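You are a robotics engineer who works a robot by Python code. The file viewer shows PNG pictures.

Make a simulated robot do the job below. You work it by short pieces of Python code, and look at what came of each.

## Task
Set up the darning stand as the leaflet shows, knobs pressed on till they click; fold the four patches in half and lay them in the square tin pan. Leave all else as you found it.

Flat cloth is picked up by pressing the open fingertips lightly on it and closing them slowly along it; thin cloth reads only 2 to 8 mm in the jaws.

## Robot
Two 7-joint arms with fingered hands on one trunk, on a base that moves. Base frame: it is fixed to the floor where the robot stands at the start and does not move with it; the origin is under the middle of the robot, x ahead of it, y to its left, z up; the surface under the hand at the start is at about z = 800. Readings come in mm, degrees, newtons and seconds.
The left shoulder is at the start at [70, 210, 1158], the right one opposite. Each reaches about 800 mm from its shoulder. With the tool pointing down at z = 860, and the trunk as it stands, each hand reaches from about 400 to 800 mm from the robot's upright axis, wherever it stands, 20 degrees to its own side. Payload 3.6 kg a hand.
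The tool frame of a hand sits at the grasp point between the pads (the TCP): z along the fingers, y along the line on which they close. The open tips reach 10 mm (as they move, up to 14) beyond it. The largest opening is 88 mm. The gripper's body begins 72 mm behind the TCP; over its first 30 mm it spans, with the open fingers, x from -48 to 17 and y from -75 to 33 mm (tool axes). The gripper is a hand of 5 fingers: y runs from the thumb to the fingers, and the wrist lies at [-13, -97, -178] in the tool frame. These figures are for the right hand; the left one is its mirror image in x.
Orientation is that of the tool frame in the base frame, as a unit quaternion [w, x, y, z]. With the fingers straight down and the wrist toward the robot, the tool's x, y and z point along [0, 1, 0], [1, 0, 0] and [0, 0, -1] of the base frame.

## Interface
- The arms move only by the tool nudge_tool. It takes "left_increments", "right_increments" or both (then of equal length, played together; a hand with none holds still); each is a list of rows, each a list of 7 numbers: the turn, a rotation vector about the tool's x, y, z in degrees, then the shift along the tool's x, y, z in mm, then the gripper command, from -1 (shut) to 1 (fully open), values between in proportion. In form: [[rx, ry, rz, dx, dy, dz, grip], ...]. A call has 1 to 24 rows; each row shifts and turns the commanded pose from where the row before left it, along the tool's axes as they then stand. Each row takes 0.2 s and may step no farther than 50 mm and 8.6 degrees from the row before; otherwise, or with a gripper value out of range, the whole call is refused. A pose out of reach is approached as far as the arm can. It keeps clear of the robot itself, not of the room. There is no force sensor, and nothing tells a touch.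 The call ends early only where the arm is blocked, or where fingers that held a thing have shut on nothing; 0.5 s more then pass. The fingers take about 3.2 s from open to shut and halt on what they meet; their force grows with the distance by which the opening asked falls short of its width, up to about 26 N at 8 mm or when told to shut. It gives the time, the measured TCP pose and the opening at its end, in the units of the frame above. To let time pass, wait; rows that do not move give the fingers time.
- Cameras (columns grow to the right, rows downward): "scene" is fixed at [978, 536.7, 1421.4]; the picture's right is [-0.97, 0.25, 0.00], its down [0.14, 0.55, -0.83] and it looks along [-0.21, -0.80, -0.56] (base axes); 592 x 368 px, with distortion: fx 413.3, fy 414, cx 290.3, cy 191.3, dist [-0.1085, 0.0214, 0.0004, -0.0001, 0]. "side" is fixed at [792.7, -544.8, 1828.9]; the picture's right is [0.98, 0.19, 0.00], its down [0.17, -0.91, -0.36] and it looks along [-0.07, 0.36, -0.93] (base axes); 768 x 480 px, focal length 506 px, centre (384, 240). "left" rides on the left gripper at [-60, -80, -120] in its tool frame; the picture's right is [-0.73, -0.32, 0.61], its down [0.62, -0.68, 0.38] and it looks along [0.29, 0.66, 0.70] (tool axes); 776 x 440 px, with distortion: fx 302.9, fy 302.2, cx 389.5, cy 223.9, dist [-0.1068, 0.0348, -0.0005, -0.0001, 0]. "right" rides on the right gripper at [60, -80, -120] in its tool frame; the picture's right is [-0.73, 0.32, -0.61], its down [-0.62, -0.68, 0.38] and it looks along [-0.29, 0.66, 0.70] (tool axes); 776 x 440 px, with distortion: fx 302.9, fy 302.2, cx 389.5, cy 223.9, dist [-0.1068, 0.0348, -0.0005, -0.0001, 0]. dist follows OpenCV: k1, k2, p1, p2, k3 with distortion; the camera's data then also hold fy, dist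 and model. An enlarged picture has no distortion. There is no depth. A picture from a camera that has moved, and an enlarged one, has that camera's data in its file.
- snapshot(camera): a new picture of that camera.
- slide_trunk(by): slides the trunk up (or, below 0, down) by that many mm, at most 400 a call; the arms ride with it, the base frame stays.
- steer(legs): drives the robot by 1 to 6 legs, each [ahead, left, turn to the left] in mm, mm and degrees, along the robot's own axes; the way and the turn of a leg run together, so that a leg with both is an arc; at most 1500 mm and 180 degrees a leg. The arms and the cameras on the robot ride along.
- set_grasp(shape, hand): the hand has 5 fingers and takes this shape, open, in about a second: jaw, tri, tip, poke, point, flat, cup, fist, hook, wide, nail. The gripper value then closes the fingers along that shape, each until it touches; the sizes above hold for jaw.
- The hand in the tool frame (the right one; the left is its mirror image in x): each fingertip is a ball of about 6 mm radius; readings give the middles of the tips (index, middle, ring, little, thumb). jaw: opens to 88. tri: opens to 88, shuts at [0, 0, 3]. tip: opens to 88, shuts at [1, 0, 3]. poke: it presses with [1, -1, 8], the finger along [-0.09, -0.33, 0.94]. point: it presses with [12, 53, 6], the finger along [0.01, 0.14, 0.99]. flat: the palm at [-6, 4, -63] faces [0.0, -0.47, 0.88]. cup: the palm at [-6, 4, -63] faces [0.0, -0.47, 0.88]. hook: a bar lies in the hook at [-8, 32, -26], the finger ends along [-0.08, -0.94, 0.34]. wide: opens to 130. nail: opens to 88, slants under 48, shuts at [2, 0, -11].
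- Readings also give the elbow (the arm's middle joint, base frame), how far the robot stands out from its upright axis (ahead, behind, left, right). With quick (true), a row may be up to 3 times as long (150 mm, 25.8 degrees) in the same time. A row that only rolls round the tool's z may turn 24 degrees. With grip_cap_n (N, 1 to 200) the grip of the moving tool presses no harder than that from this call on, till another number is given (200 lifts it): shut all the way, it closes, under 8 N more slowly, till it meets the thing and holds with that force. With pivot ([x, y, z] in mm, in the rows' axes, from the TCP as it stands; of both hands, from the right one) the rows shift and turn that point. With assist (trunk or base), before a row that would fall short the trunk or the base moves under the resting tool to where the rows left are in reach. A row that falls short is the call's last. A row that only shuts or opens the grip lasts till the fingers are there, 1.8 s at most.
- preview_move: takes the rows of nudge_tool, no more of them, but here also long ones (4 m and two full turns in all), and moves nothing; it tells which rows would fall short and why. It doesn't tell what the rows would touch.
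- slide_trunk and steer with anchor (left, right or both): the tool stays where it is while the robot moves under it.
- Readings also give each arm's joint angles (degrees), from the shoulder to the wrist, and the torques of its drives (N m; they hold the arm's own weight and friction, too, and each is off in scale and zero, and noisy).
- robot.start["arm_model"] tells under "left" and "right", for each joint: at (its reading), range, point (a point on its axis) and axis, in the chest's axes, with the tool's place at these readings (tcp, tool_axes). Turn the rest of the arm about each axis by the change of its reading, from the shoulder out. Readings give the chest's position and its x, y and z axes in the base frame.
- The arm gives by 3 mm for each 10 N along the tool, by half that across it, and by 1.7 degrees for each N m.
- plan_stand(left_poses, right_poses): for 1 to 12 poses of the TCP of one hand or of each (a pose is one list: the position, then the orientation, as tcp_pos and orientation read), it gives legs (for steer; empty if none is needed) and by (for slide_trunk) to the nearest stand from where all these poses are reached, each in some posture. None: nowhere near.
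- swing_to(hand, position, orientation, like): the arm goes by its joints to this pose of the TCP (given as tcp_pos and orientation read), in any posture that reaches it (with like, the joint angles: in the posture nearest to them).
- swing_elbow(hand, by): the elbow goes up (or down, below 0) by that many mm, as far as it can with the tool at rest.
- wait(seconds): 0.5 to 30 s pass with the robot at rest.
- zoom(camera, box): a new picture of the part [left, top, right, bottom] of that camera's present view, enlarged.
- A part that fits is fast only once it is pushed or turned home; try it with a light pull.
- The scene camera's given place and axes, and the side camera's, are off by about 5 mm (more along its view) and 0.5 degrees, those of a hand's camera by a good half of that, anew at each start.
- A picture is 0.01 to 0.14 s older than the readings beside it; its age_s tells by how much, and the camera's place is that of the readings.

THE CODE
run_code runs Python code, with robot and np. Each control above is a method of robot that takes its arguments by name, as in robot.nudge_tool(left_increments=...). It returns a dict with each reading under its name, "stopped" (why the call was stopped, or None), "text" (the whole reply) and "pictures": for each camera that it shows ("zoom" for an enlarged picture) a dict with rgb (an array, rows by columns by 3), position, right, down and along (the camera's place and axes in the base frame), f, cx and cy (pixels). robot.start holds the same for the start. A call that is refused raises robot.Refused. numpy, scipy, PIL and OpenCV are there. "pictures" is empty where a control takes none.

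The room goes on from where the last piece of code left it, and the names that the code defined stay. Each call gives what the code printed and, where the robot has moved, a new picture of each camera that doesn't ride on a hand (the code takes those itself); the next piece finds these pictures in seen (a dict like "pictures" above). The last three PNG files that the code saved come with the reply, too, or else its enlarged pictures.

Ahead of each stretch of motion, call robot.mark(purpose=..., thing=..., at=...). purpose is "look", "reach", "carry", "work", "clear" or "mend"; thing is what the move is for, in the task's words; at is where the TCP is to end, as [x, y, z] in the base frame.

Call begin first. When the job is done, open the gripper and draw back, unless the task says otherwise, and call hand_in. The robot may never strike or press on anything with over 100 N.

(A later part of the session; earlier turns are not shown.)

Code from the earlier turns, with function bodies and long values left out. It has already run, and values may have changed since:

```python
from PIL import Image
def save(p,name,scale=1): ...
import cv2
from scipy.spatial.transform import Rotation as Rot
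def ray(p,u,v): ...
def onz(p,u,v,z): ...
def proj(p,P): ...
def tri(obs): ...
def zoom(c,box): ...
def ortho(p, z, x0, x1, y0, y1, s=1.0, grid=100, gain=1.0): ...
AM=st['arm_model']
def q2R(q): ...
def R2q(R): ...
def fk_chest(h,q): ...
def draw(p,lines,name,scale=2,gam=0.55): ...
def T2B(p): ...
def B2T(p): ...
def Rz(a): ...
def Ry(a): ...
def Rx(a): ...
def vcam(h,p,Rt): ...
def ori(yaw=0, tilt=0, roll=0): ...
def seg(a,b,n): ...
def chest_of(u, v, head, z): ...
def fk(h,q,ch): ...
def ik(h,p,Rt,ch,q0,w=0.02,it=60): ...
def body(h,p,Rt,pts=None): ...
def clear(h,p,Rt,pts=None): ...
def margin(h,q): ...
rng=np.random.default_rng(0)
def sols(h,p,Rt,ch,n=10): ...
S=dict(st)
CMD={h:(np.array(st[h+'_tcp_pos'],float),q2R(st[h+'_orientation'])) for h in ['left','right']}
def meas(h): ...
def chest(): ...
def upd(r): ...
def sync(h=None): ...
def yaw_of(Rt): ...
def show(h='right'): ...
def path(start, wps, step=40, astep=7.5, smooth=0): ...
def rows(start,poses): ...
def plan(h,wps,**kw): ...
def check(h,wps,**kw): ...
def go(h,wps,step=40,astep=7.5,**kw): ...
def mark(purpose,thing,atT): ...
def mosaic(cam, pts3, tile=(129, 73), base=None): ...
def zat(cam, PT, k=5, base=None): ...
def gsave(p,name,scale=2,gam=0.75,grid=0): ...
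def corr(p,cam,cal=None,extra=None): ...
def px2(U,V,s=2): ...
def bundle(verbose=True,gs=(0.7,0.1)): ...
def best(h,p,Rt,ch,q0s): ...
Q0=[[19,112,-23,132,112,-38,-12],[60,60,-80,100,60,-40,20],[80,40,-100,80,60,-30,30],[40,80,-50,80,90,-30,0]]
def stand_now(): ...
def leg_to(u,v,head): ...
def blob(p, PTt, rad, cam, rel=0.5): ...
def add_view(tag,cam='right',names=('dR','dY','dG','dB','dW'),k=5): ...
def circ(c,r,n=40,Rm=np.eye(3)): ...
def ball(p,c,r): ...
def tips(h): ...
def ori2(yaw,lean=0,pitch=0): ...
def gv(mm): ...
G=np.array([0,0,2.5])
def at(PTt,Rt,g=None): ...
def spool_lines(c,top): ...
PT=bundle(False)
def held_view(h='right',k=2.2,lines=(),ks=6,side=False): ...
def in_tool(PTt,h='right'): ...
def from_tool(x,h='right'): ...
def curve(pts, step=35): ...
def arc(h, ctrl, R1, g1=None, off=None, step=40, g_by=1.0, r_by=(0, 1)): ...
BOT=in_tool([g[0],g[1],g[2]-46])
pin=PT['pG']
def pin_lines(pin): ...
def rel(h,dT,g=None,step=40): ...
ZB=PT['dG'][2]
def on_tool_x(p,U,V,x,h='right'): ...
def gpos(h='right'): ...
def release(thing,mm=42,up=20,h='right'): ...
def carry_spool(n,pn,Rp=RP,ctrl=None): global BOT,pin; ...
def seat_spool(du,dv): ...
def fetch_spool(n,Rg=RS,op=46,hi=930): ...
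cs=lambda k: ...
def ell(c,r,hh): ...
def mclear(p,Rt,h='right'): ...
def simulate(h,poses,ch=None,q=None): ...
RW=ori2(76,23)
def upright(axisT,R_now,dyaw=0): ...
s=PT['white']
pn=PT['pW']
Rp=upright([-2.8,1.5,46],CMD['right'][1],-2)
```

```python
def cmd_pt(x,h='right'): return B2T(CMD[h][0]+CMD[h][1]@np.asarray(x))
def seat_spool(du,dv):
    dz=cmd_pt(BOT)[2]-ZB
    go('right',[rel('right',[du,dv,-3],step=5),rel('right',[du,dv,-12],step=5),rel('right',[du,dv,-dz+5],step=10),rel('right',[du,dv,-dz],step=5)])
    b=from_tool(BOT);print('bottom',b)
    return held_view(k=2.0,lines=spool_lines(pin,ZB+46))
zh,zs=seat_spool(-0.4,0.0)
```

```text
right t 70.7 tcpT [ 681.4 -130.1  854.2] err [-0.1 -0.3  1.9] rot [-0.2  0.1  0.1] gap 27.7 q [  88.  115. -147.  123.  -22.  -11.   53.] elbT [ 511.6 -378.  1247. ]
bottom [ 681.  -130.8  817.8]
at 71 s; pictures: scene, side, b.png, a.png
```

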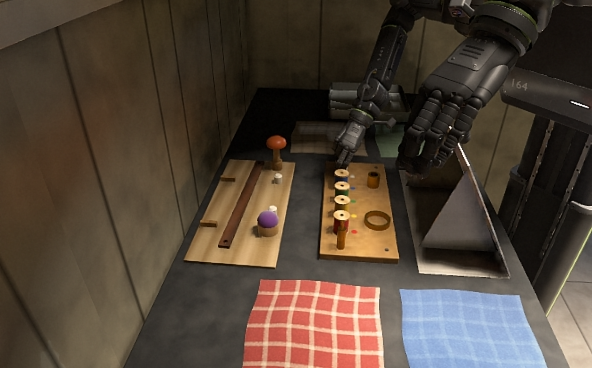

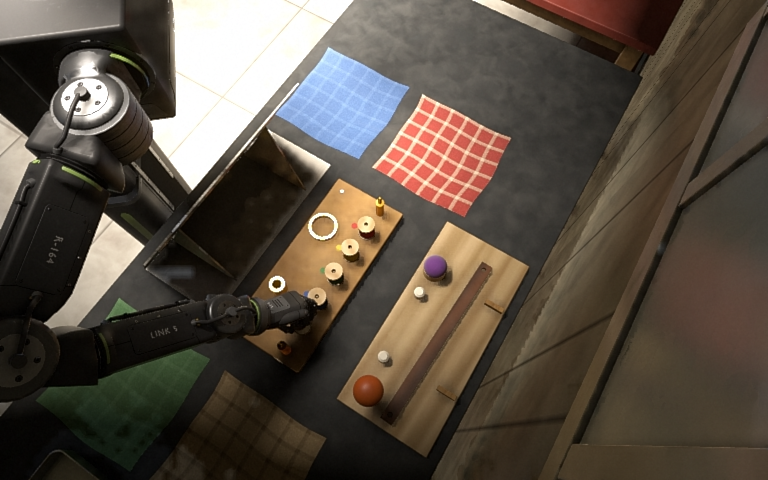

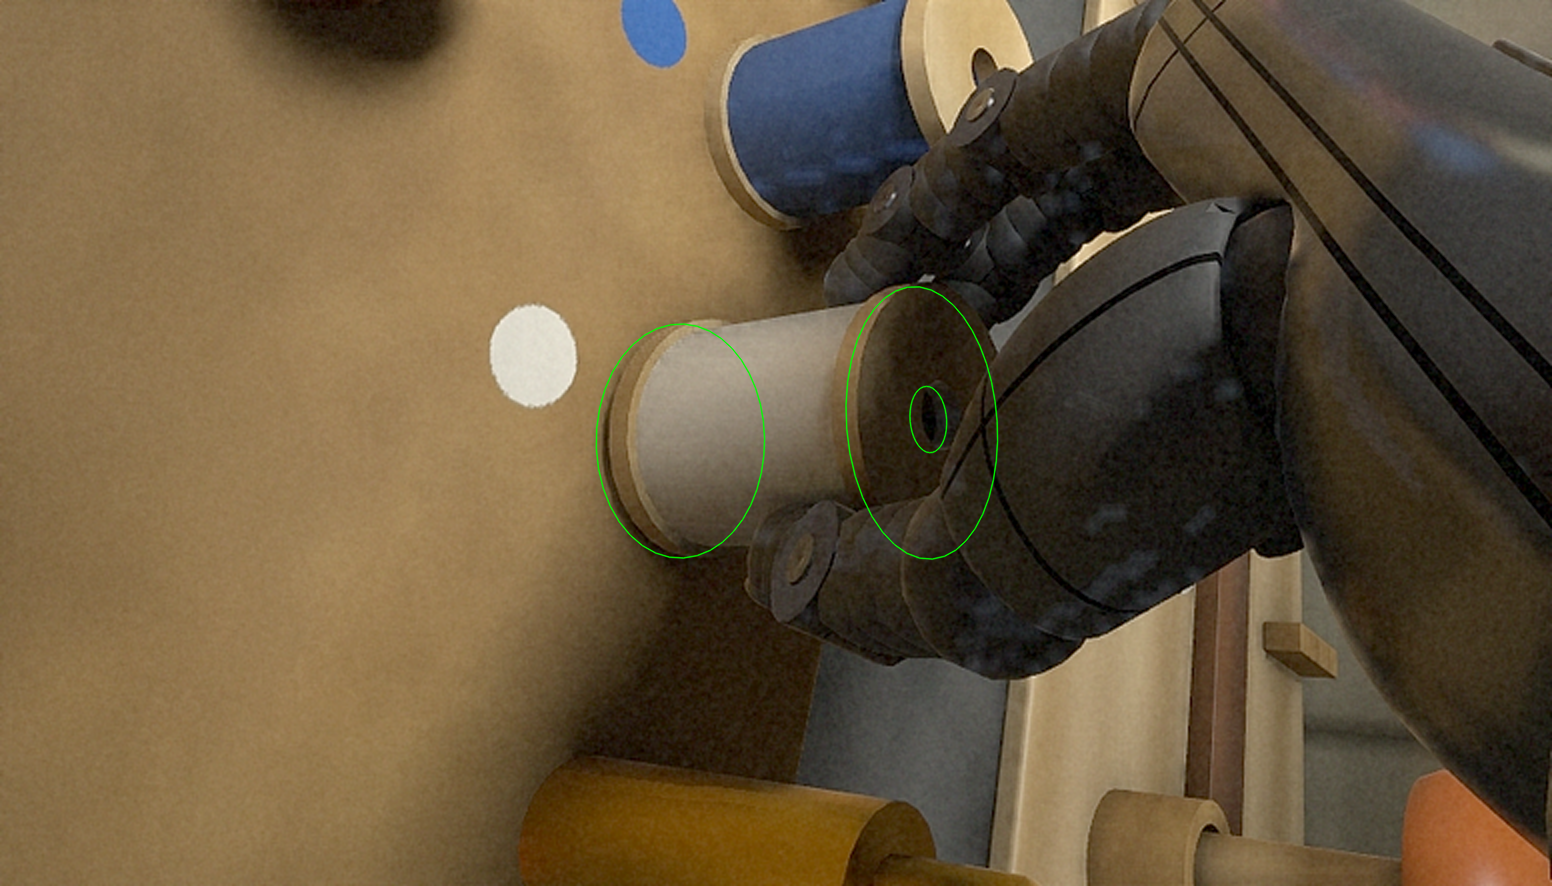

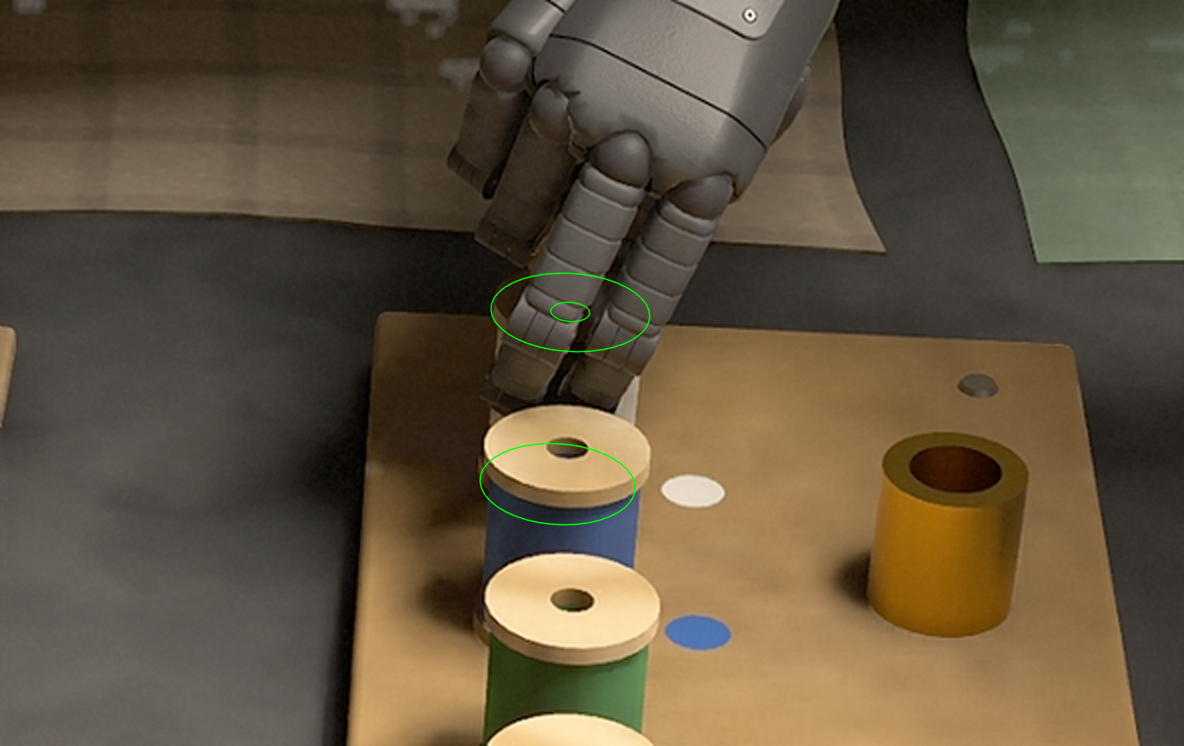

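```python
c_=cs('s_trayL');a=B2T(onz(c_,*px2(931,275),813.4));b=B2T(onz(c_,*px2(1013,327),813.4));print(a,b,np.linalg.norm(a-b),PT['railL'],PT['railR'])
print(PT['postL'],PT['postR'])
print('shoulder',B2T(tri([(cs('s_standL'),*px2(1007,302)),(cs('c_stand'),*px2(493,546))])[0]),B2T(tri([(cs('s_standR'),*px2(653,819)),(cs('c_stand'),*px2(493,53))])[0]))
for dz in (0,40,80):
    ch=(chest()[0]+[0,0,dz],chest()[1])
    for pt in ([928,-8,815],[928,-8,950],[682,-11,910],[682,-11,880]):
        s=best('right',T2B(pt),ori2(0),ch,Q0+[[45,88,-100,133,4,-65,117]])
        print(dz,pt,[('%.0f %.0f'%x[1:3],x[3].round().tolist()) for x in s[:2]])
```

```text
[926.6 182.1 813.4] [951.7 180.4 813.4] 25.17322721629643 [938.2 166.9 813.4] [ 918.7 -183.2  813.4]
[682.7 164.  888.8] [ 681.2 -186.1  888.7]
shoulder [683.  163.9 867.9] [ 681.2 -186.1  867.3]
0 [928, -8, 815] [('64 28', [17.0, 53.0, -31.0, 77.0, 22.0, -53.0, 64.0]), ('107 35', [40.0, 63.0, -72.0, 77.0, 30.0, -46.0, 84.0])]
0 [928, -8, 950] [('135 21', [53.0, 76.0, -71.0, 95.0, 42.0, -60.0, 76.0]), ('143 24', [70.0, 76.0, -92.0, 95.0, 44.0, -57.0, 80.0])]
0 [682, -11, 910] []
0 [682, -11, 880] [('59 1', [71.0, 76.0, -124.0, 136.0, 10.0, -80.0, 127.0]), ('59 1', [71.0, 76.0, -124.0, 136.0, 10.0, -80.0, 127.0])]
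40 [928, -8, 815] [('83 34', [18.0, 48.0, -33.0, 68.0, 19.0, -47.0, 64.0]), ('129 40', [37.0, 57.0, -71.0, 68.0, 27.0, -41.0, 85.0])]
40 [928, -8, 950] [('167 25', [49.0, 73.0, -72.0, 91.0, 38.0, -56.0, 79.0]), ('177 29', [65.0, 73.0, -92.0, 91.0, 40.0, -52.0, 84.0])]
40 [682, -11, 910] [('63 1', [61.0, 76.0, -115.0, 134.0, 9.0, -80.0, 126.0]), ('63 1', [55.0, 77.0, -109.0, 134.0, 8.0, -80.0, 125.0])]
40 [682, -11, 880] [('59 3', [44.0, 74.0, -101.0, 129.0, 5.0, -78.0, 125.0]), ('59 3', [40.0, 74.0, -96.0, 129.0, 5.0, -78.0, 124.0])]
80 [928, -8, 815] [('100 41', [20.0, 43.0, -35.0, 57.0, 16.0, -40.0, 64.0]), ('145 45', [35.0, 51.0, -70.0, 57.0, 24.0, -36.0, 84.0])]
80 [928, -8, 950] [('196 30', [45.0, 69.0, -72.0, 86.0, 34.0, -51.0, 82.0]), ('209 33', [60.0, 70.0, -92.0, 86.0, 36.0, -48.0, 87.0])]
80 [682, -11, 910] [('63 3', [43.0, 72.0, -101.0, 127.0, 4.0, -78.0, 126.0]), ('63 3', [39.0, 73.0, -96.0, 127.0, 4.0, -78.0, 124.0])]
80 [682, -11, 880] [('59 6', [42.0, 69.0, -103.0, 121.0, 2.0, -75.0, 129.0]), ('59 6', [35.0, 69.0, -96.0, 121.0, 1.0, -75.0, 126.0])]
at 71 s; pictures: none, as the robot has not moved
```

```python
def allsols(h,p,Rt,ch,n=60):
    rg=np.array(AM[h]['range']);out=[]
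    for k in range(n):
        q0=rng.uniform(rg[:,0]*.9,rg[:,1]*.9);q,e=ik(h,p,Rt,ch,q0,it=40)
        if e<2e-3:
            pts=fk(h,q,ch)[2];out.append((round(margin(h,q)),round(clear(h,p,Rt,pts)),q.round().tolist(),B2T(pts[3]).round().tolist()))
    out.sort(key=lambda a:-a[0]);return out
for stand in [(*stand_now(),1268),(*stand_now(),1330),(160,60,41,1268)]:
    ch=chest_of(*stand);print(stand)
    for o in allsols('right',T2B([682,-11,905]),ori2(0),ch)[:6]: print('  ',o)
w=[(T2B([690,-130,930]),CMD['right'][1],0,150),(T2B([928,-8,900]),ori2(-3),0,150),(T2B([928,-8,815]),ori2(-3),0,150),(T2B([928,-8,950]),ori2(-3),0,150),(T2B([700,-11,935]),ori2(0),0,150),(T2B([682,-11,905]),ori2(0),0,150),(T2B([682,-11,877]),ori2(0),0,150)]
print(robot.preview_move(right_increments=rows(CMD['right'],[x[:3] for x in w]))['text'])
```

```text
(np.float64(222.03808756193024), np.float64(22.621619567144304), np.float64(41.0), 1268)
   (2, -44, [-14.0, -21.0, 27.0, 139.0, -15.0, -79.0, 3.0], [312.0, -48.0, 979.0])
   (2, -44, [-14.0, -21.0, 27.0, 139.0, -15.0, -79.0, 3.0], [312.0, -45.0, 980.0])
   (1, -43, [-14.0, -22.0, 27.0, 139.0, -15.0, -79.0, 2.0], [311.0, -42.0, 981.0])
   (1, 62, [91.0, 75.0, -142.0, 139.0, 15.0, -80.0, 129.0], [674.0, -248.0, 1248.0])
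   (1, 62, [95.0, 74.0, -146.0, 139.0, 15.0, -80.0, 131.0], [678.0, -242.0, 1254.0])
   (1, 62, [95.0, 74.0, -146.0, 139.0, 15.0, -80.0, 131.0], [678.0, -242.0, 1254.0])
(np.float64(222.03808756193024), np.float64(22.621619567144304), np.float64(41.0), 1330)
   (11, -38, [-22.0, -12.0, 20.0, 129.0, -14.0, -69.0, 18.0], [309.0, -110.0, 1040.0])
   (11, -38, [-22.0, -12.0, 20.0, 129.0, -14.0, -69.0, 18.0], [309.0, -110.0, 1040.0])
   (11, -37, [-22.0, -12.0, 21.0, 129.0, -14.0, -68.0, 17.0], [308.0, -106.0, 1040.0])
   (8, -36, [-27.0, 7.0, 10.0, 129.0, -12.0, -73.0, 39.0], [353.0, -198.0, 1047.0])
   (4, -32, [-19.0, -19.0, 26.0, 129.0, -14.0, -67.0, 9.0], [299.0, -69.0, 1044.0])
   (4, -33, [-19.0, -19.0, 25.0, 129.0, -14.0, -67.0, 9.0], [299.0, -72.0, 1044.0])
(160, 60, 41, 1268)
   (13, 62, [90.0, 88.0, -134.0, 131.0, 17.0, -67.0, 112.0], [572.0, -264.0, 1249.0])
   (13, 62, [86.0, 88.0, -130.0, 131.0, 17.0, -67.0, 112.0], [572.0, -265.0, 1248.0])
   (13, 62, [-52.0, 103.0, 3.0, 131.0, 17.0, -63.0, 125.0], [599.0, -231.0, 1289.0])
   (12, 62, [91.0, 88.0, -135.0, 131.0, 17.0, -67.0, 112.0], [572.0, -264.0, 1249.0])
   (6, 62, [93.0, -17.0, 137.0, 131.0, -13.0, -57.0, -107.0], [526.0, 198.0, 1265.0])
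   (4, -3, [-32.0, 55.0, 7.0, 131.0, 14.0, -77.0, 74.0], [463.0, -289.0, 1106.0])
every row is in reach
right fingertips at the last pose, as now bent (base frame): [[654.0, -253.0, 875.0], [649.0, -267.0, 875.0], [622.0, -272.0, 933.0], [618.0, -280.0, 937.0], [613.0, -246.0, 876.0]]
at 71 s; pictures: scene, side
```

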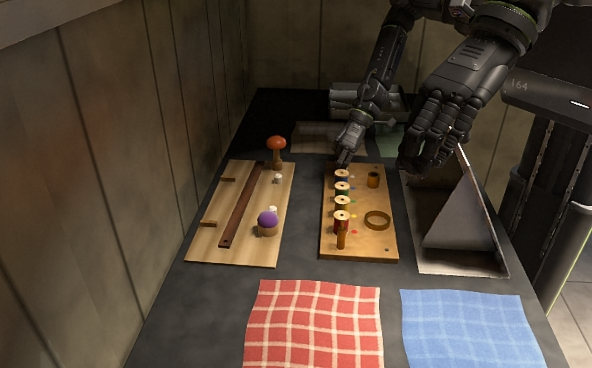

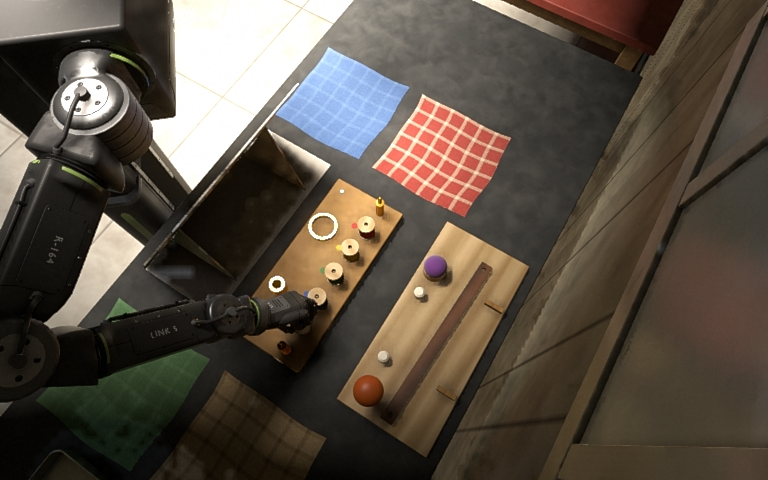

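```python
Q1=Q0+[[45,88,-100,133,4,-65,117],[77,120,-131,130,1,-10,33]]
TASK=[('rail',[928,-8,815],0,0),('railup',[682,-11,910],0,0),('knobL',[847,51,822],60,0),('knobR',[853,-98,822],60,0),('postL',[683,164,910],60,0),('postR',[681,-186,910],60,0),('cush',[849,111,825],75,0),('ring',[597,70,860],80,0),('mush',[866,-172,889],60,0),('sock',[597,-90,945],90,0)]
for stand in [(222,23,29,1268),(222,23,24,1268),(200,0,29,1290)]:
    ch=chest_of(*stand);print(stand,'shoulder',B2T(ch[0]+ch[1]@[67,-209,0]))
    for n,pt,yaw,lean in TASK:
        s=best('right',T2B(pt),ori2(yaw,lean),ch,Q1)
        print('  ',n,('clr %.0f mar %.0f'%s[0][1:3],s[0][3].round().tolist(),s[0][4].round().tolist()) if s else None)
```

```text
(222, 23, 29, 1268) shoulder [ 381.9 -127.3 1268. ]
   rail ('clr 76 mar 33', [49.0, 44.0, -72.0, 64.0, 30.0, -48.0, 71.0], [639.0, -204.0, 1116.0])
   railup ('clr 63 mar 4', [96.0, 54.0, -142.0, 133.0, 24.0, -77.0, 132.0], [670.0, -239.0, 1267.0])
   knobL ('clr 94 mar 57', [55.0, 51.0, -87.0, 74.0, 80.0, -24.0, -9.0], [645.0, -232.0, 1147.0])
   knobR ('clr 101 mar 48', [46.0, 66.0, -81.0, 74.0, 116.0, -24.0, -50.0], [610.0, -310.0, 1169.0])
   postL ('clr 90 mar 27', [54.0, 47.0, -82.0, 113.0, 35.0, -54.0, 45.0], [648.0, -214.0, 1139.0])
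   postR ('clr 89 mar 24', [42.0, 105.0, -91.0, 120.0, 112.0, -9.0, -46.0], [500.0, -410.0, 1305.0])
   cush ('clr 89 mar 48', [57.0, 40.0, -83.0, 61.0, 99.0, -33.0, -40.0], [655.0, -175.0, 1133.0])
   ring ('clr 53 mar 19', [62.0, 61.0, -110.0, 125.0, 23.0, -33.0, 43.0], [635.0, -280.0, 1180.0])
   mush ('clr 106 mar 39', [20.0, 73.0, -39.0, 76.0, 109.0, -42.0, -53.0], [572.0, -352.0, 1176.0])
   sock ('clr 33 mar 8', [80.0, 103.0, -117.0, 136.0, 88.0, -31.0, -39.0], [492.0, -415.0, 1263.0])
(222, 23, 24, 1268) shoulder [ 368.2 -140.7 1268. ]
   rail ('clr 66 mar 34', [52.0, 35.0, -73.0, 58.0, 30.0, -47.0, 66.0], [627.0, -195.0, 1110.0])
   railup ('clr 63 mar 3', [89.0, 51.0, -131.0, 130.0, 25.0, -78.0, 125.0], [652.0, -259.0, 1248.0])
   knobL ('clr 84 mar 54', [57.0, 43.0, -86.0, 69.0, 82.0, -27.0, -14.0], [633.0, -228.0, 1136.0])
   knobR ('clr 92 mar 53', [50.0, 59.0, -81.0, 70.0, 110.0, -28.0, -48.0], [599.0, -310.0, 1155.0])
   postL ('clr 82 mar 27', [56.0, 40.0, -83.0, 109.0, 37.0, -54.0, 42.0], [635.0, -215.0, 1132.0])
   postR ('clr 89 mar 25', [15.0, 100.0, -62.0, 119.0, 103.0, -9.0, -34.0], [499.0, -418.0, 1299.0])
   cush ('clr 79 mar 45', [58.0, 31.0, -82.0, 54.0, 100.0, -36.0, -44.0], [640.0, -166.0, 1125.0])
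   ring ('clr 53 mar 22', [46.0, 57.0, -89.0, 122.0, 36.0, -39.0, 23.0], [594.0, -303.0, 1136.0])
   mush ('clr 70 mar 26', [21.0, 58.0, -23.0, 73.0, 89.0, -55.0, -50.0], [551.0, -339.0, 1119.0])
   sock ('clr 33 mar 10', [84.0, 94.0, -119.0, 134.0, 87.0, -32.0, -36.0], [495.0, -421.0, 1255.0])
(200, 0, 29, 1290) shoulder [ 359.9 -150.3 1290. ]
   rail ('clr 77 mar 39', [51.0, 33.0, -72.0, 47.0, 32.0, -42.0, 65.0], [620.0, -173.0, 1127.0])
   railup ('clr 63 mar 6', [88.0, 52.0, -133.0, 125.0, 24.0, -75.0, 128.0], [651.0, -249.0, 1263.0])
   knobL ('clr 94 mar 57', [55.0, 42.0, -86.0, 60.0, 91.0, -24.0, -21.0], [627.0, -212.0, 1150.0])
   knobR ('clr 101 mar 47', [46.0, 58.0, -78.0, 63.0, 117.0, -27.0, -54.0], [600.0, -298.0, 1165.0])
   postL ('clr 90 mar 31', [55.0, 42.0, -83.0, 104.0, 36.0, -50.0, 42.0], [628.0, -211.0, 1151.0])
   postR ('clr 89 mar 29', [12.0, 98.0, -62.0, 115.0, 102.0, -5.0, -32.0], [517.0, -414.0, 1313.0])
   cush ('clr 85 mar 40', [56.0, 28.0, -78.0, 42.0, 106.0, -37.0, -54.0], [627.0, -141.0, 1136.0])
   ring ('clr 53 mar 28', [44.0, 57.0, -88.0, 116.0, 34.0, -35.0, 26.0], [595.0, -296.0, 1154.0])
   mush ('clr 98 mar 33', [22.0, 62.0, -31.0, 67.0, 98.0, -48.0, -53.0], [560.0, -340.0, 1153.0])
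   sock ('clr 33 mar 13', [81.0, 93.0, -120.0, 131.0, 85.0, -27.0, -34.0], [513.0, -417.0, 1275.0])
at 71 s; pictures: none, as the robot has not moved
```

```python
Q2=[[45,88,-100,133,4,-65,117],[60,60,-80,100,60,-40,20],[40,80,-50,80,90,-30,0]]
for u in (170,200):
  for v in (60,110,150):
    ch=chest_of(u,v,41,1268);o=[]
    for n,pt,yaw,lean in TASK:
        s=best('right',T2B(pt),ori2(yaw,lean),ch,Q2)
        o.append(n+(' %.0f/%.0f'%s[0][1:3] if s else ' -'))
    print(u,v,o)
```

```text
170 60 ['rail 101/50', 'railup 63/11', 'knobL 98/52', 'knobR 114/48', 'postL 90/27', 'postR 89/29', 'cush 88/47', 'ring 53/19', 'mush 118/38', 'sock 33/17']
170 110 ['rail 105/50', 'railup 63/11', 'knobL 100/38', 'knobR 109/45', 'postL 90/24', 'postR 89/23', 'cush 90/40', 'ring 53/19', 'mush 123/31', 'sock 33/23']
170 150 ['rail 108/47', 'railup 63/12', 'knobL 102/27', 'knobR 112/27', 'postL 90/22', 'postR 87/21', 'cush 92/33', 'ring 53/21', 'mush 114/21', 'sock 33/20']
200 60 ['rail 114/46', 'railup 63/6', 'knobL 114/60', 'knobR 126/55', 'postL 90/22', 'postR 89/24', 'cush 103/51', 'ring 53/15', 'mush 146/46', 'sock 33/12']
200 110 ['rail 117/51', 'railup 63/6', 'knobL 117/43', 'knobR 131/35', 'postL 90/18', 'postR 89/33', 'cush 107/42', 'ring 53/15', 'mush 144/38', 'sock 33/18']
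200 150 ['rail 120/49', 'railup 63/7', 'knobL 119/27', 'knobR 109/2', 'postL 90/16', 'postR 89/35', 'cush 109/34', 'ring 53/16', 'mush 139/27', 'sock 33/17']
at 71 s; pictures: none, as the robot has not moved
```

```python
go('right',[rel('right',[0.3,0,-2])])
release('white spool',39)
RC=(PT['railL']+PT['railR'])/2;d=PT['railL']-PT['railR'];ry=np.degrees(np.arctan2(-d[0],d[1]));print(RC,ry)
RR=ori2(ry,0,1.2)
print('tip heights rel. TCP',(RR@np.array([[7,25,3],[0,-26,1.8]]).T)[2])
a=gpos()
w=arc('right',[[a[0],a[1],945],[a[0]+20,a[1]+40,950],[800,0,940],[RC[0],RC[1],930],[RC[0],RC[1],838]],RR,gv(40),off=G,r_by=(0.2,0.95),step=30)
w+=[(T2B([RC[0],RC[1],826]),RR,gv(40),15),(T2B([RC[0],RC[1],817]),RR,gv(40),6)]
print([B2T(x[0]).round().tolist() for x in w])
check('right',w)
```

```text
right t 72.2 tcpT [ 681.8 -130.4  851.5] err [ 0.1 -0.5  1.2] rot [-0.1  0.1  0.2] gap 27.7 q [  86.  114. -146.  123.  -31.  -12.   63.] elbT [ 520.3 -375.7 1249.9]
right t 73.9 tcpT [ 681.7 -130.4  851.4] err [-0.  -0.6  1.1] rot [-0.2  0.1  0.2] gap 39.2 q [  86.  114. -146.  123.  -31.  -12.   63.] elbT [ 520.3 -375.7 1249.9]
[928.5  -8.2 813.4] -3.1793224294381597
tip heights rel. TCP [-3.5 -1.3]
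[[682.0, -130.0, 863.0], [683.0, -128.0, 879.0], [686.0, -124.0, 897.0], [693.0, -114.0, 916.0], [708.0, -100.0, 930.0], [727.0, -83.0, 937.0], [750.0, -67.0, 939.0], [774.0, -52.0, 938.0], [800.0, -39.0, 935.0], [826.0, -28.0, 930.0], [852.0, -20.0, 923.0], [876.0, -14.0, 913.0], [897.0, -10.0, 900.0], [913.0, -8.0, 885.0], [923.0, -8.0, 868.0], [928.0, -8.0, 853.0], [929.0, -8.0, 840.0], [928.0, -8.0, 826.0], [928.0, -8.0, 817.0]]
25 rows {'clear': 74, 'margin': 5, 'err': np.float64(0.0), 'q': array([ 53.,  63., -89.,  76.,  34., -45.,  91.]), 'elbow': array([ 683., -198., 1168.]), 'mush': 91}
at 74 s; pictures: scene, side
```

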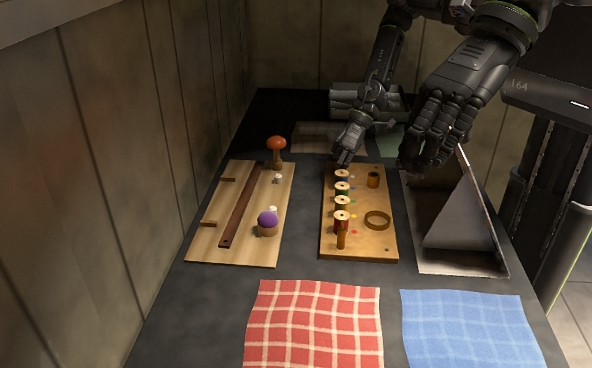

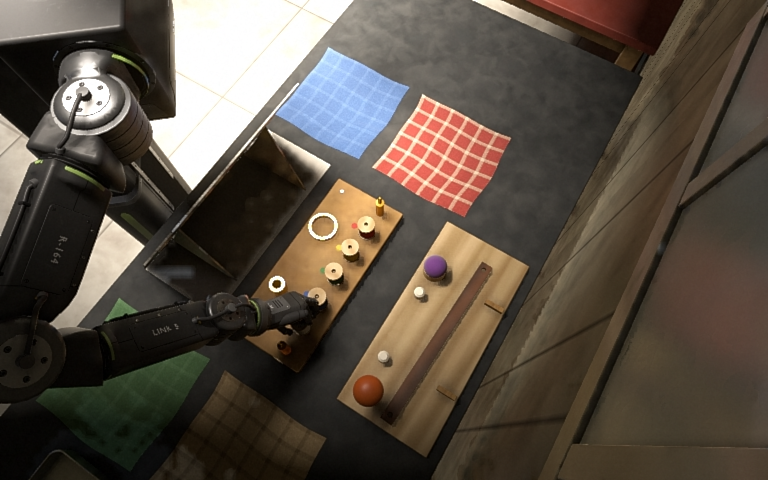

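```python
RR=ori2(ry,0,-1.3)
print('tip heights rel. TCP',(RR@np.array([[7,25,3],[0,-26,1.8]]).T)[2])
w=arc('right',[[a[0],a[1],945],[a[0]+20,a[1]+40,950],[800,0,940],[RC[0],RC[1],930],[RC[0],RC[1],838]],RR,gv(40),off=G,r_by=(0.15,1.0),step=28)
w+=[(T2B([RC[0],RC[1],826]),RR,gv(40),15),(T2B([RC[0],RC[1],816.5]),RR,gv(40),5)]
check('right',w,astep=8.5)
mark('reach','rail',[RC[0],RC[1],816])
go('right',w,astep=8.5);print(S['right_fingertips'])
def rail_lines(Lh,Rh,th=7.7):
    Lh=np.array(Lh,float);Rh=np.array(Rh,float);d=(Lh-Rh)/np.linalg.norm(Lh-Rh);n=np.cross(d,[0,0,1]);n/=np.linalg.norm(n)
    o=np.array([Lh+14*d+12.6*n,Lh+14*d-12.6*n,Rh-14*d-12.6*n,Rh-14*d+12.6*n,Lh+14*d+12.6*n])
    return [T2B(o),(T2B(o-[0,0,th]),(0,160,255)),circ(T2B(Lh),5.1),circ(T2B(Rh),5.1)]
p,Rt=meas('right')
zh=corr(zat('right',B2T(p),3),'right');draw(zh,rail_lines(PT['railL'],PT['railR']),'b.png')
zs=corr(zat('scene',B2T(p),6),'scene');draw(zs,[(ball(zs,t,6),(255,0,0)) for t in tips('right')],'a.png')
```

```text
tip heights rel. TCP [-2.4 -2.4]
21 rows {'clear': 74, 'margin': 5, 'err': np.float64(0.0), 'q': array([ 55.,  63., -94.,  78.,  30., -45.,  97.]), 'elbow': array([ 685., -197., 1172.]), 'mush': 90}
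every row is in reach
right t 78.6 tcpT [927.7  -8.6 818.2] err [-0.7 -0.5  1.7] rot [-0.1  0.1 -0.1] gap 39.2 q [ 55.  64. -94.  79.  30. -46.  97.] elbT [ 684.6 -199.9 1175. ]
[[7.6, 25.6, 2.9], [-7.8, 25.8, 4.3], [-21.1, -5.9, -46.7], [-31.1, -7.2, -51.9], [-0.8, -27.0, 2.1]]
at 79 s; pictures: scene, side, b.png, a.png
```

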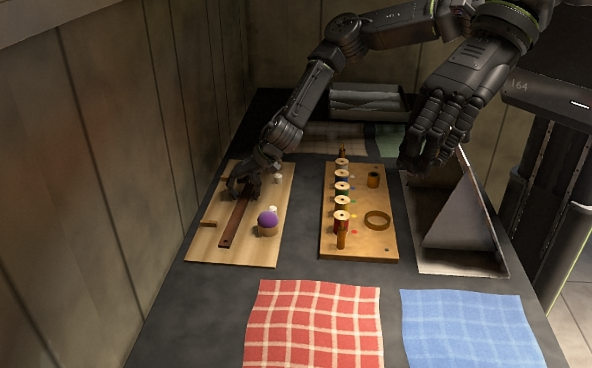

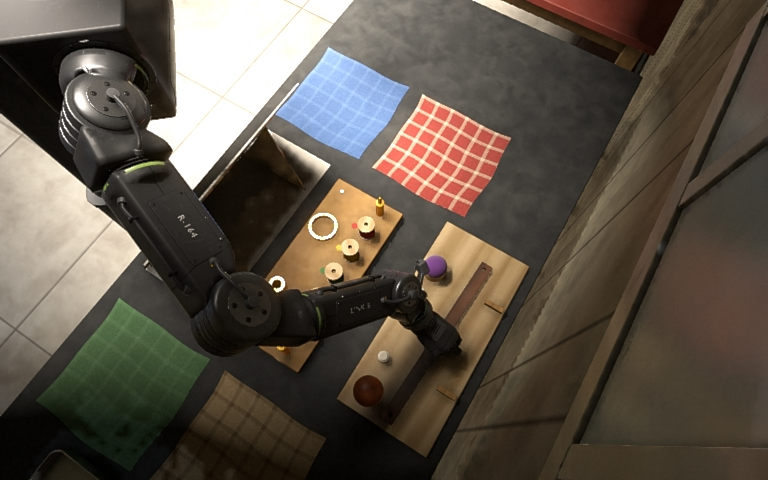

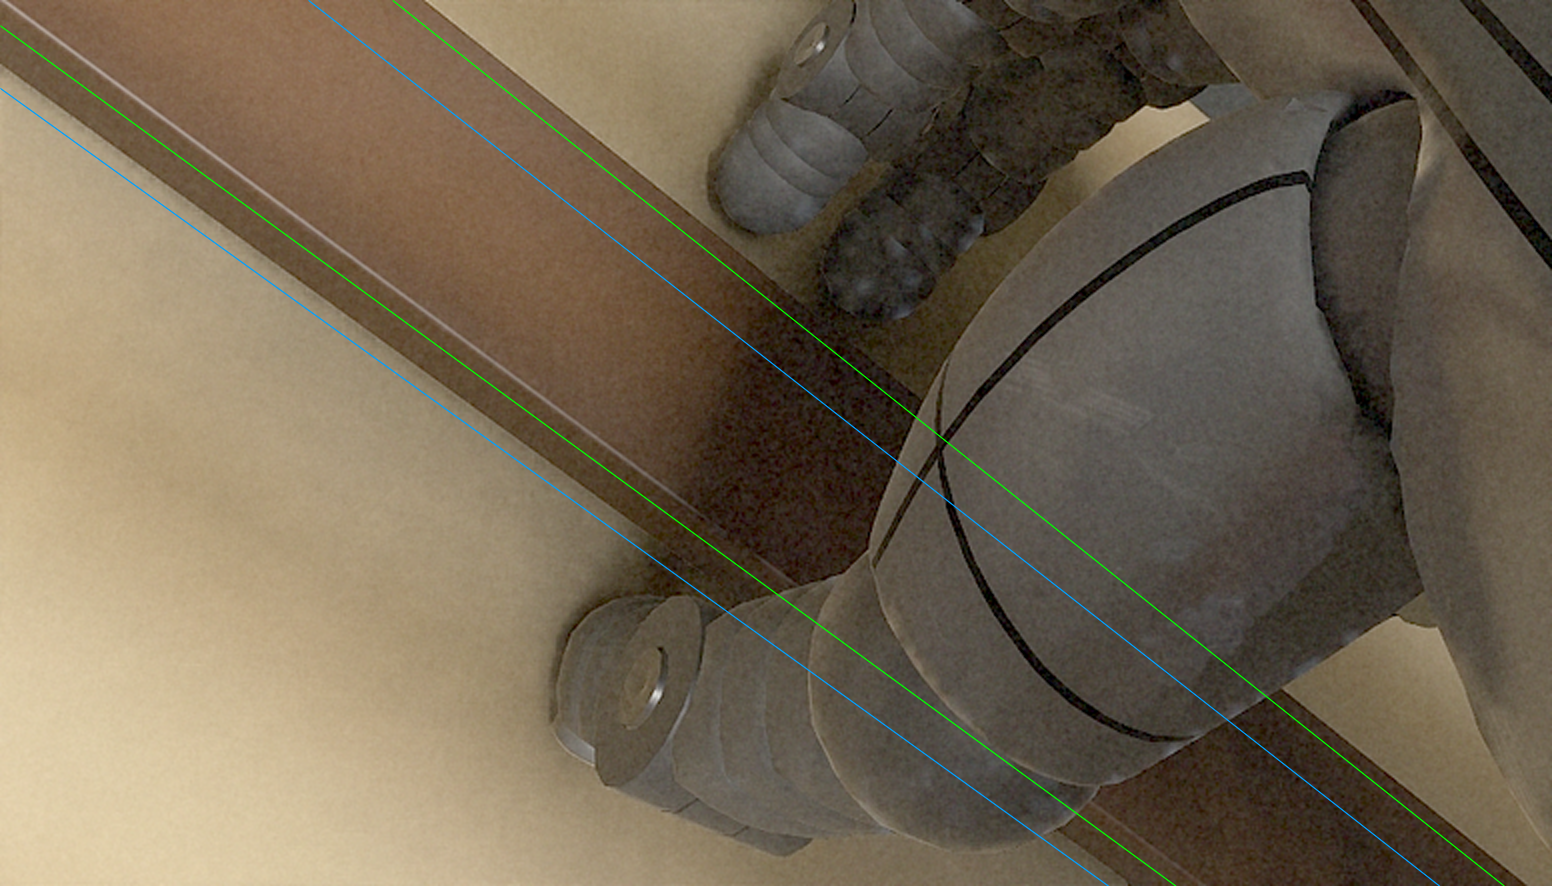

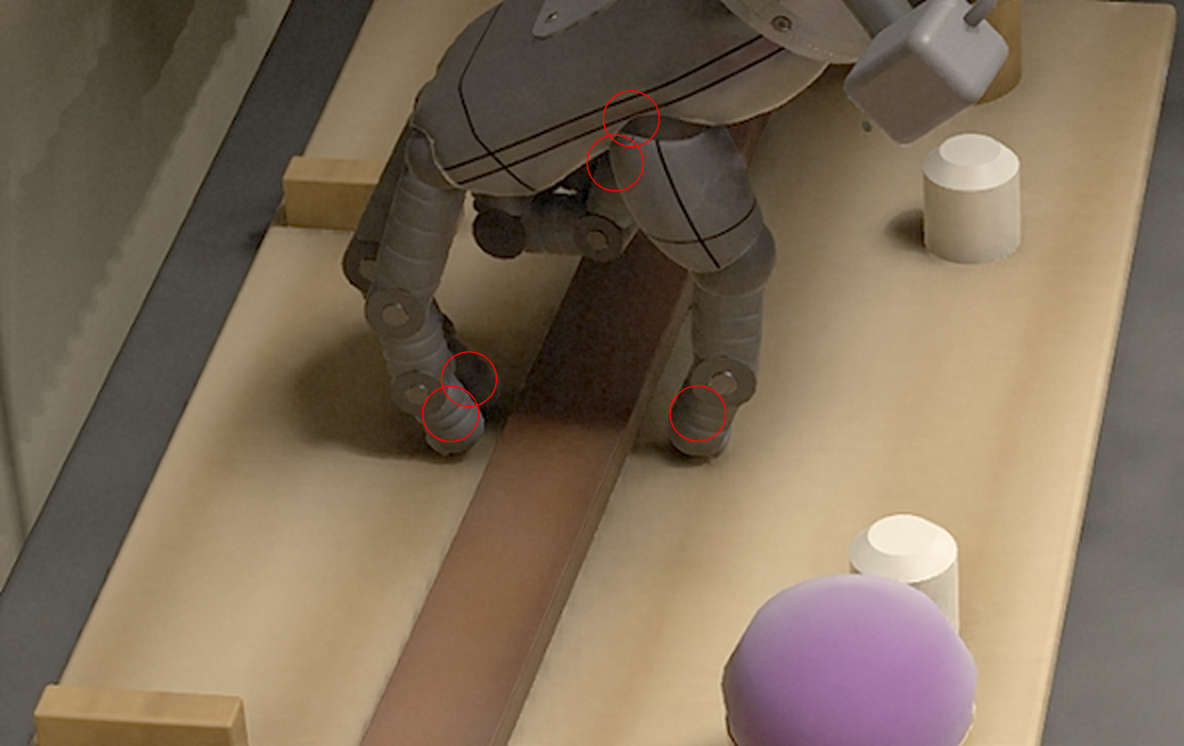

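```python
go('right',[rel('right',[0,0,0.8]),rel('right',[0,0,0.8],-1)],grip_cap_n=14);print(S['right_fingertips'])
def rail_view(Lh,Rh):
    ls=rail_lines(Lh,Rh)+[(circ(T2B(PT[n]),1.8),(255,0,0)) for n in ('postL','postR')]
    out=[]
    for cam,P in [('side',Lh),('side',Rh),('scene',Lh),('scene',Rh)]:
        z=corr(zat(cam,P,6),cam);out.append(z);draw(z,ls,'tmp.png',scale=2,gam=.6)
        im=np.array(Image.open('tmp.png'));c=(proj(z,T2B(P))*2).astype(int);x0=int(np.clip(c[0]-200,0,im.shape[1]-400));y0=int(np.clip(c[1]-200,0,im.shape[0]-400))
        z['crop']=(x0,y0);z['im']=cv2.resize(im[y0:y0+400,x0:x0+400],None,fx=1.5,fy=1.5,interpolation=cv2.INTER_CUBIC)
    import os;os.remove('tmp.png')
    Image.fromarray(np.vstack([np.hstack([out[0]['im'],out[1]['im']]),np.hstack([out[2]['im'],out[3]['im']])])).save('a.png')
    return out
def rv_px(V,i,X,Y):
    z=V[i];X-=600*(i%2);Y-=600*(i//2);return (z,*px2((X+.5)/1.5-.5+z['crop'][0],(Y+.5)/1.5-.5+z['crop'][1]))
V=rail_view(PT['railL'],PT['railR'])
p,Rt=meas('right');zs=corr(zat('scene',B2T(p),6),'scene');draw(zs,[],'b.png')
```

```text
right t 80.6 tcpT [928.   -8.3 818.3] err [-0.4 -0.1  1. ] rot [-0.2  0.2 -0.1] gap 17.3 q [ 55.  64. -94.  79.  30. -46.  97.] elbT [ 684.6 -199.9 1175. ]
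[[6.3, 11.9, 3.4], [-7.9, 12.2, 2.7], [-20.7, -6.5, -50.7], [-30.2, -6.0, -55.2], [0.2, -21.0, 3.5]]
at 81 s; pictures: scene, side, a.png, b.png
```

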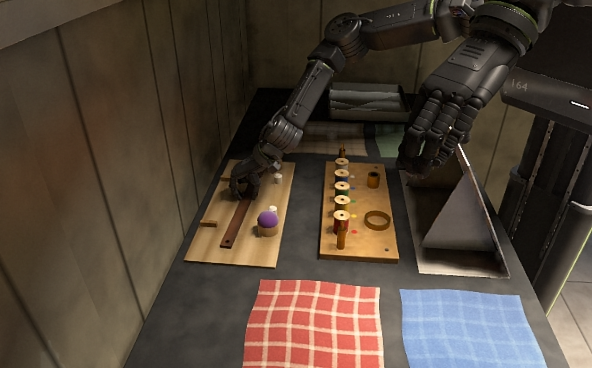

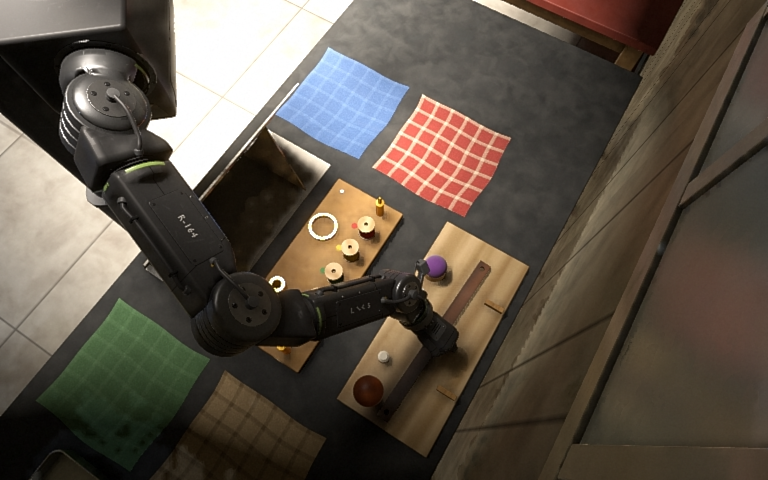

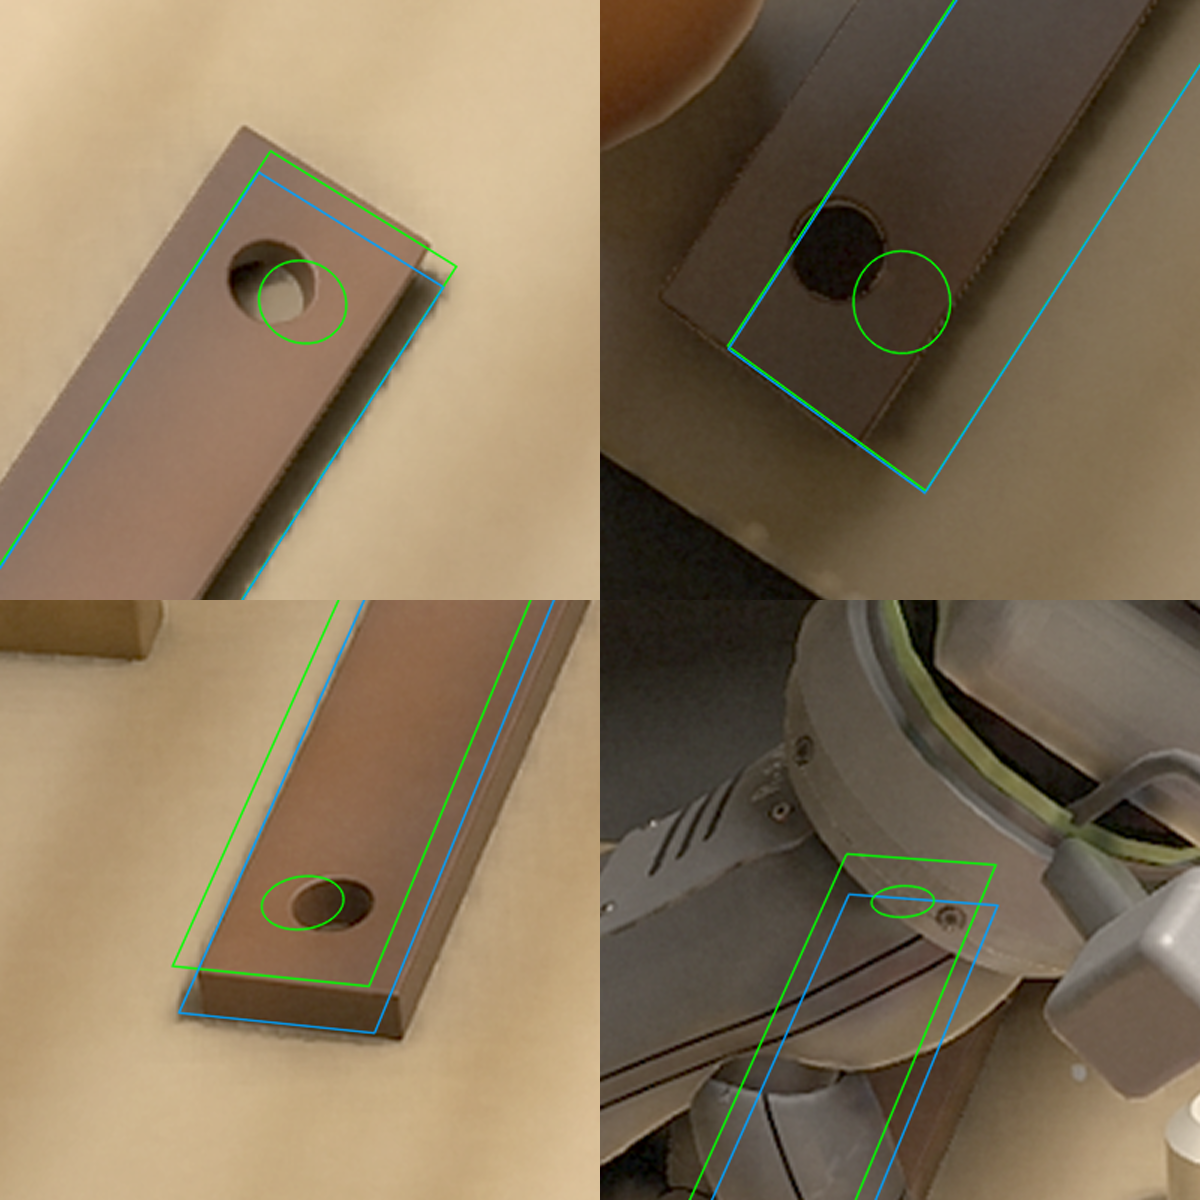

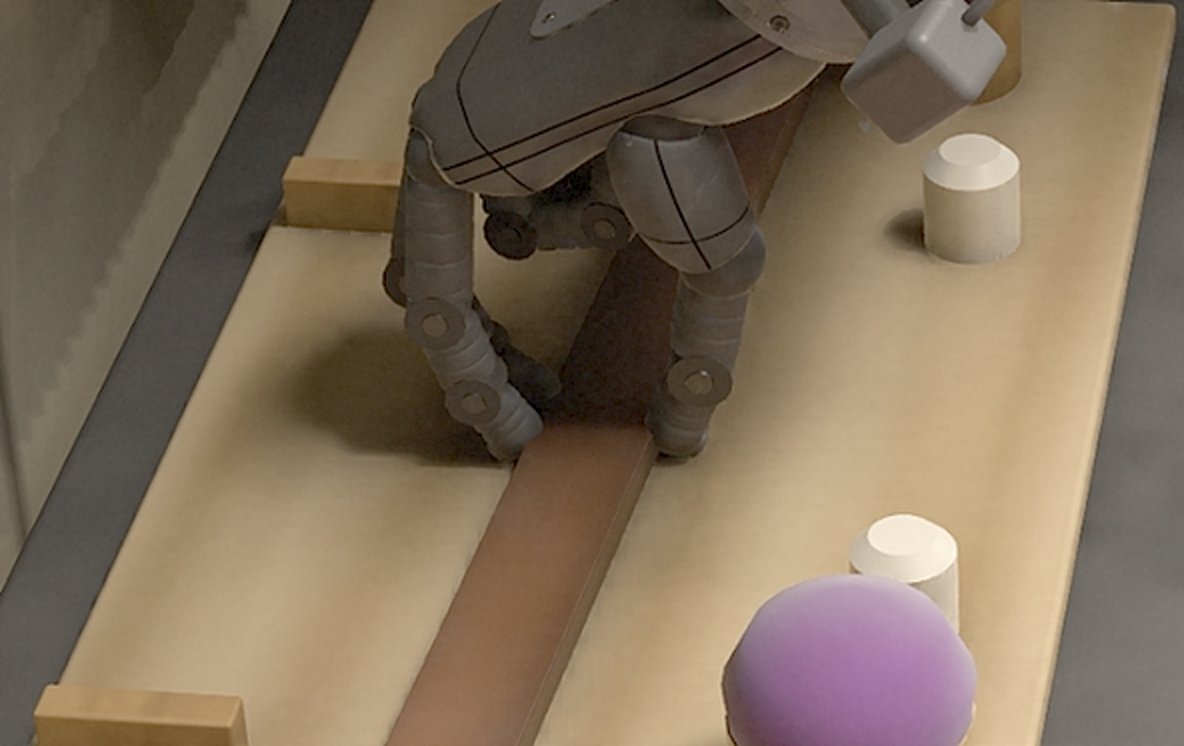

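```python
Lh=B2T(onz(*rv_px(V,0,272,282),813.4));Rh=B2T(onz(*rv_px(V,1,838,250),813.4));print(Lh,Rh)
HL,HR=in_tool(Lh),in_tool(Rh)
mark('carry','rail',[682,-11,882])
go('right',[rel('right',[2,0,5],step=5),rel('right',[8,0,20],step=8),rel('right',[16,2,45],step=14)]);print(S['right_fingertips'])
V=rail_view(from_tool(HL),from_tool(HR))
p,Rt=meas('right');zs=corr(zat('scene',B2T(p),6),'scene');draw(zs,[],'b.png')
```

```text
[934.1 167.1 813.4] [ 910.4 -182.2  813.4]
right t 82.6 tcpT [944.7  -6.5 862.5] err [ 0.2 -0.3  0.2] rot [-0.2  0.1 -0.1] gap 17.3 q [ 59.  67. -91.  82.  35. -49.  90.] elbT [ 686.3 -210.  1193. ]
[[6.3, 11.9, 3.4], [-7.9, 12.2, 2.7], [-21.6, -3.9, -54.4], [-31.1, -4.7, -59.5], [0.2, -21.0, 3.5]]
at 83 s; pictures: scene, side, a.png, b.png
```

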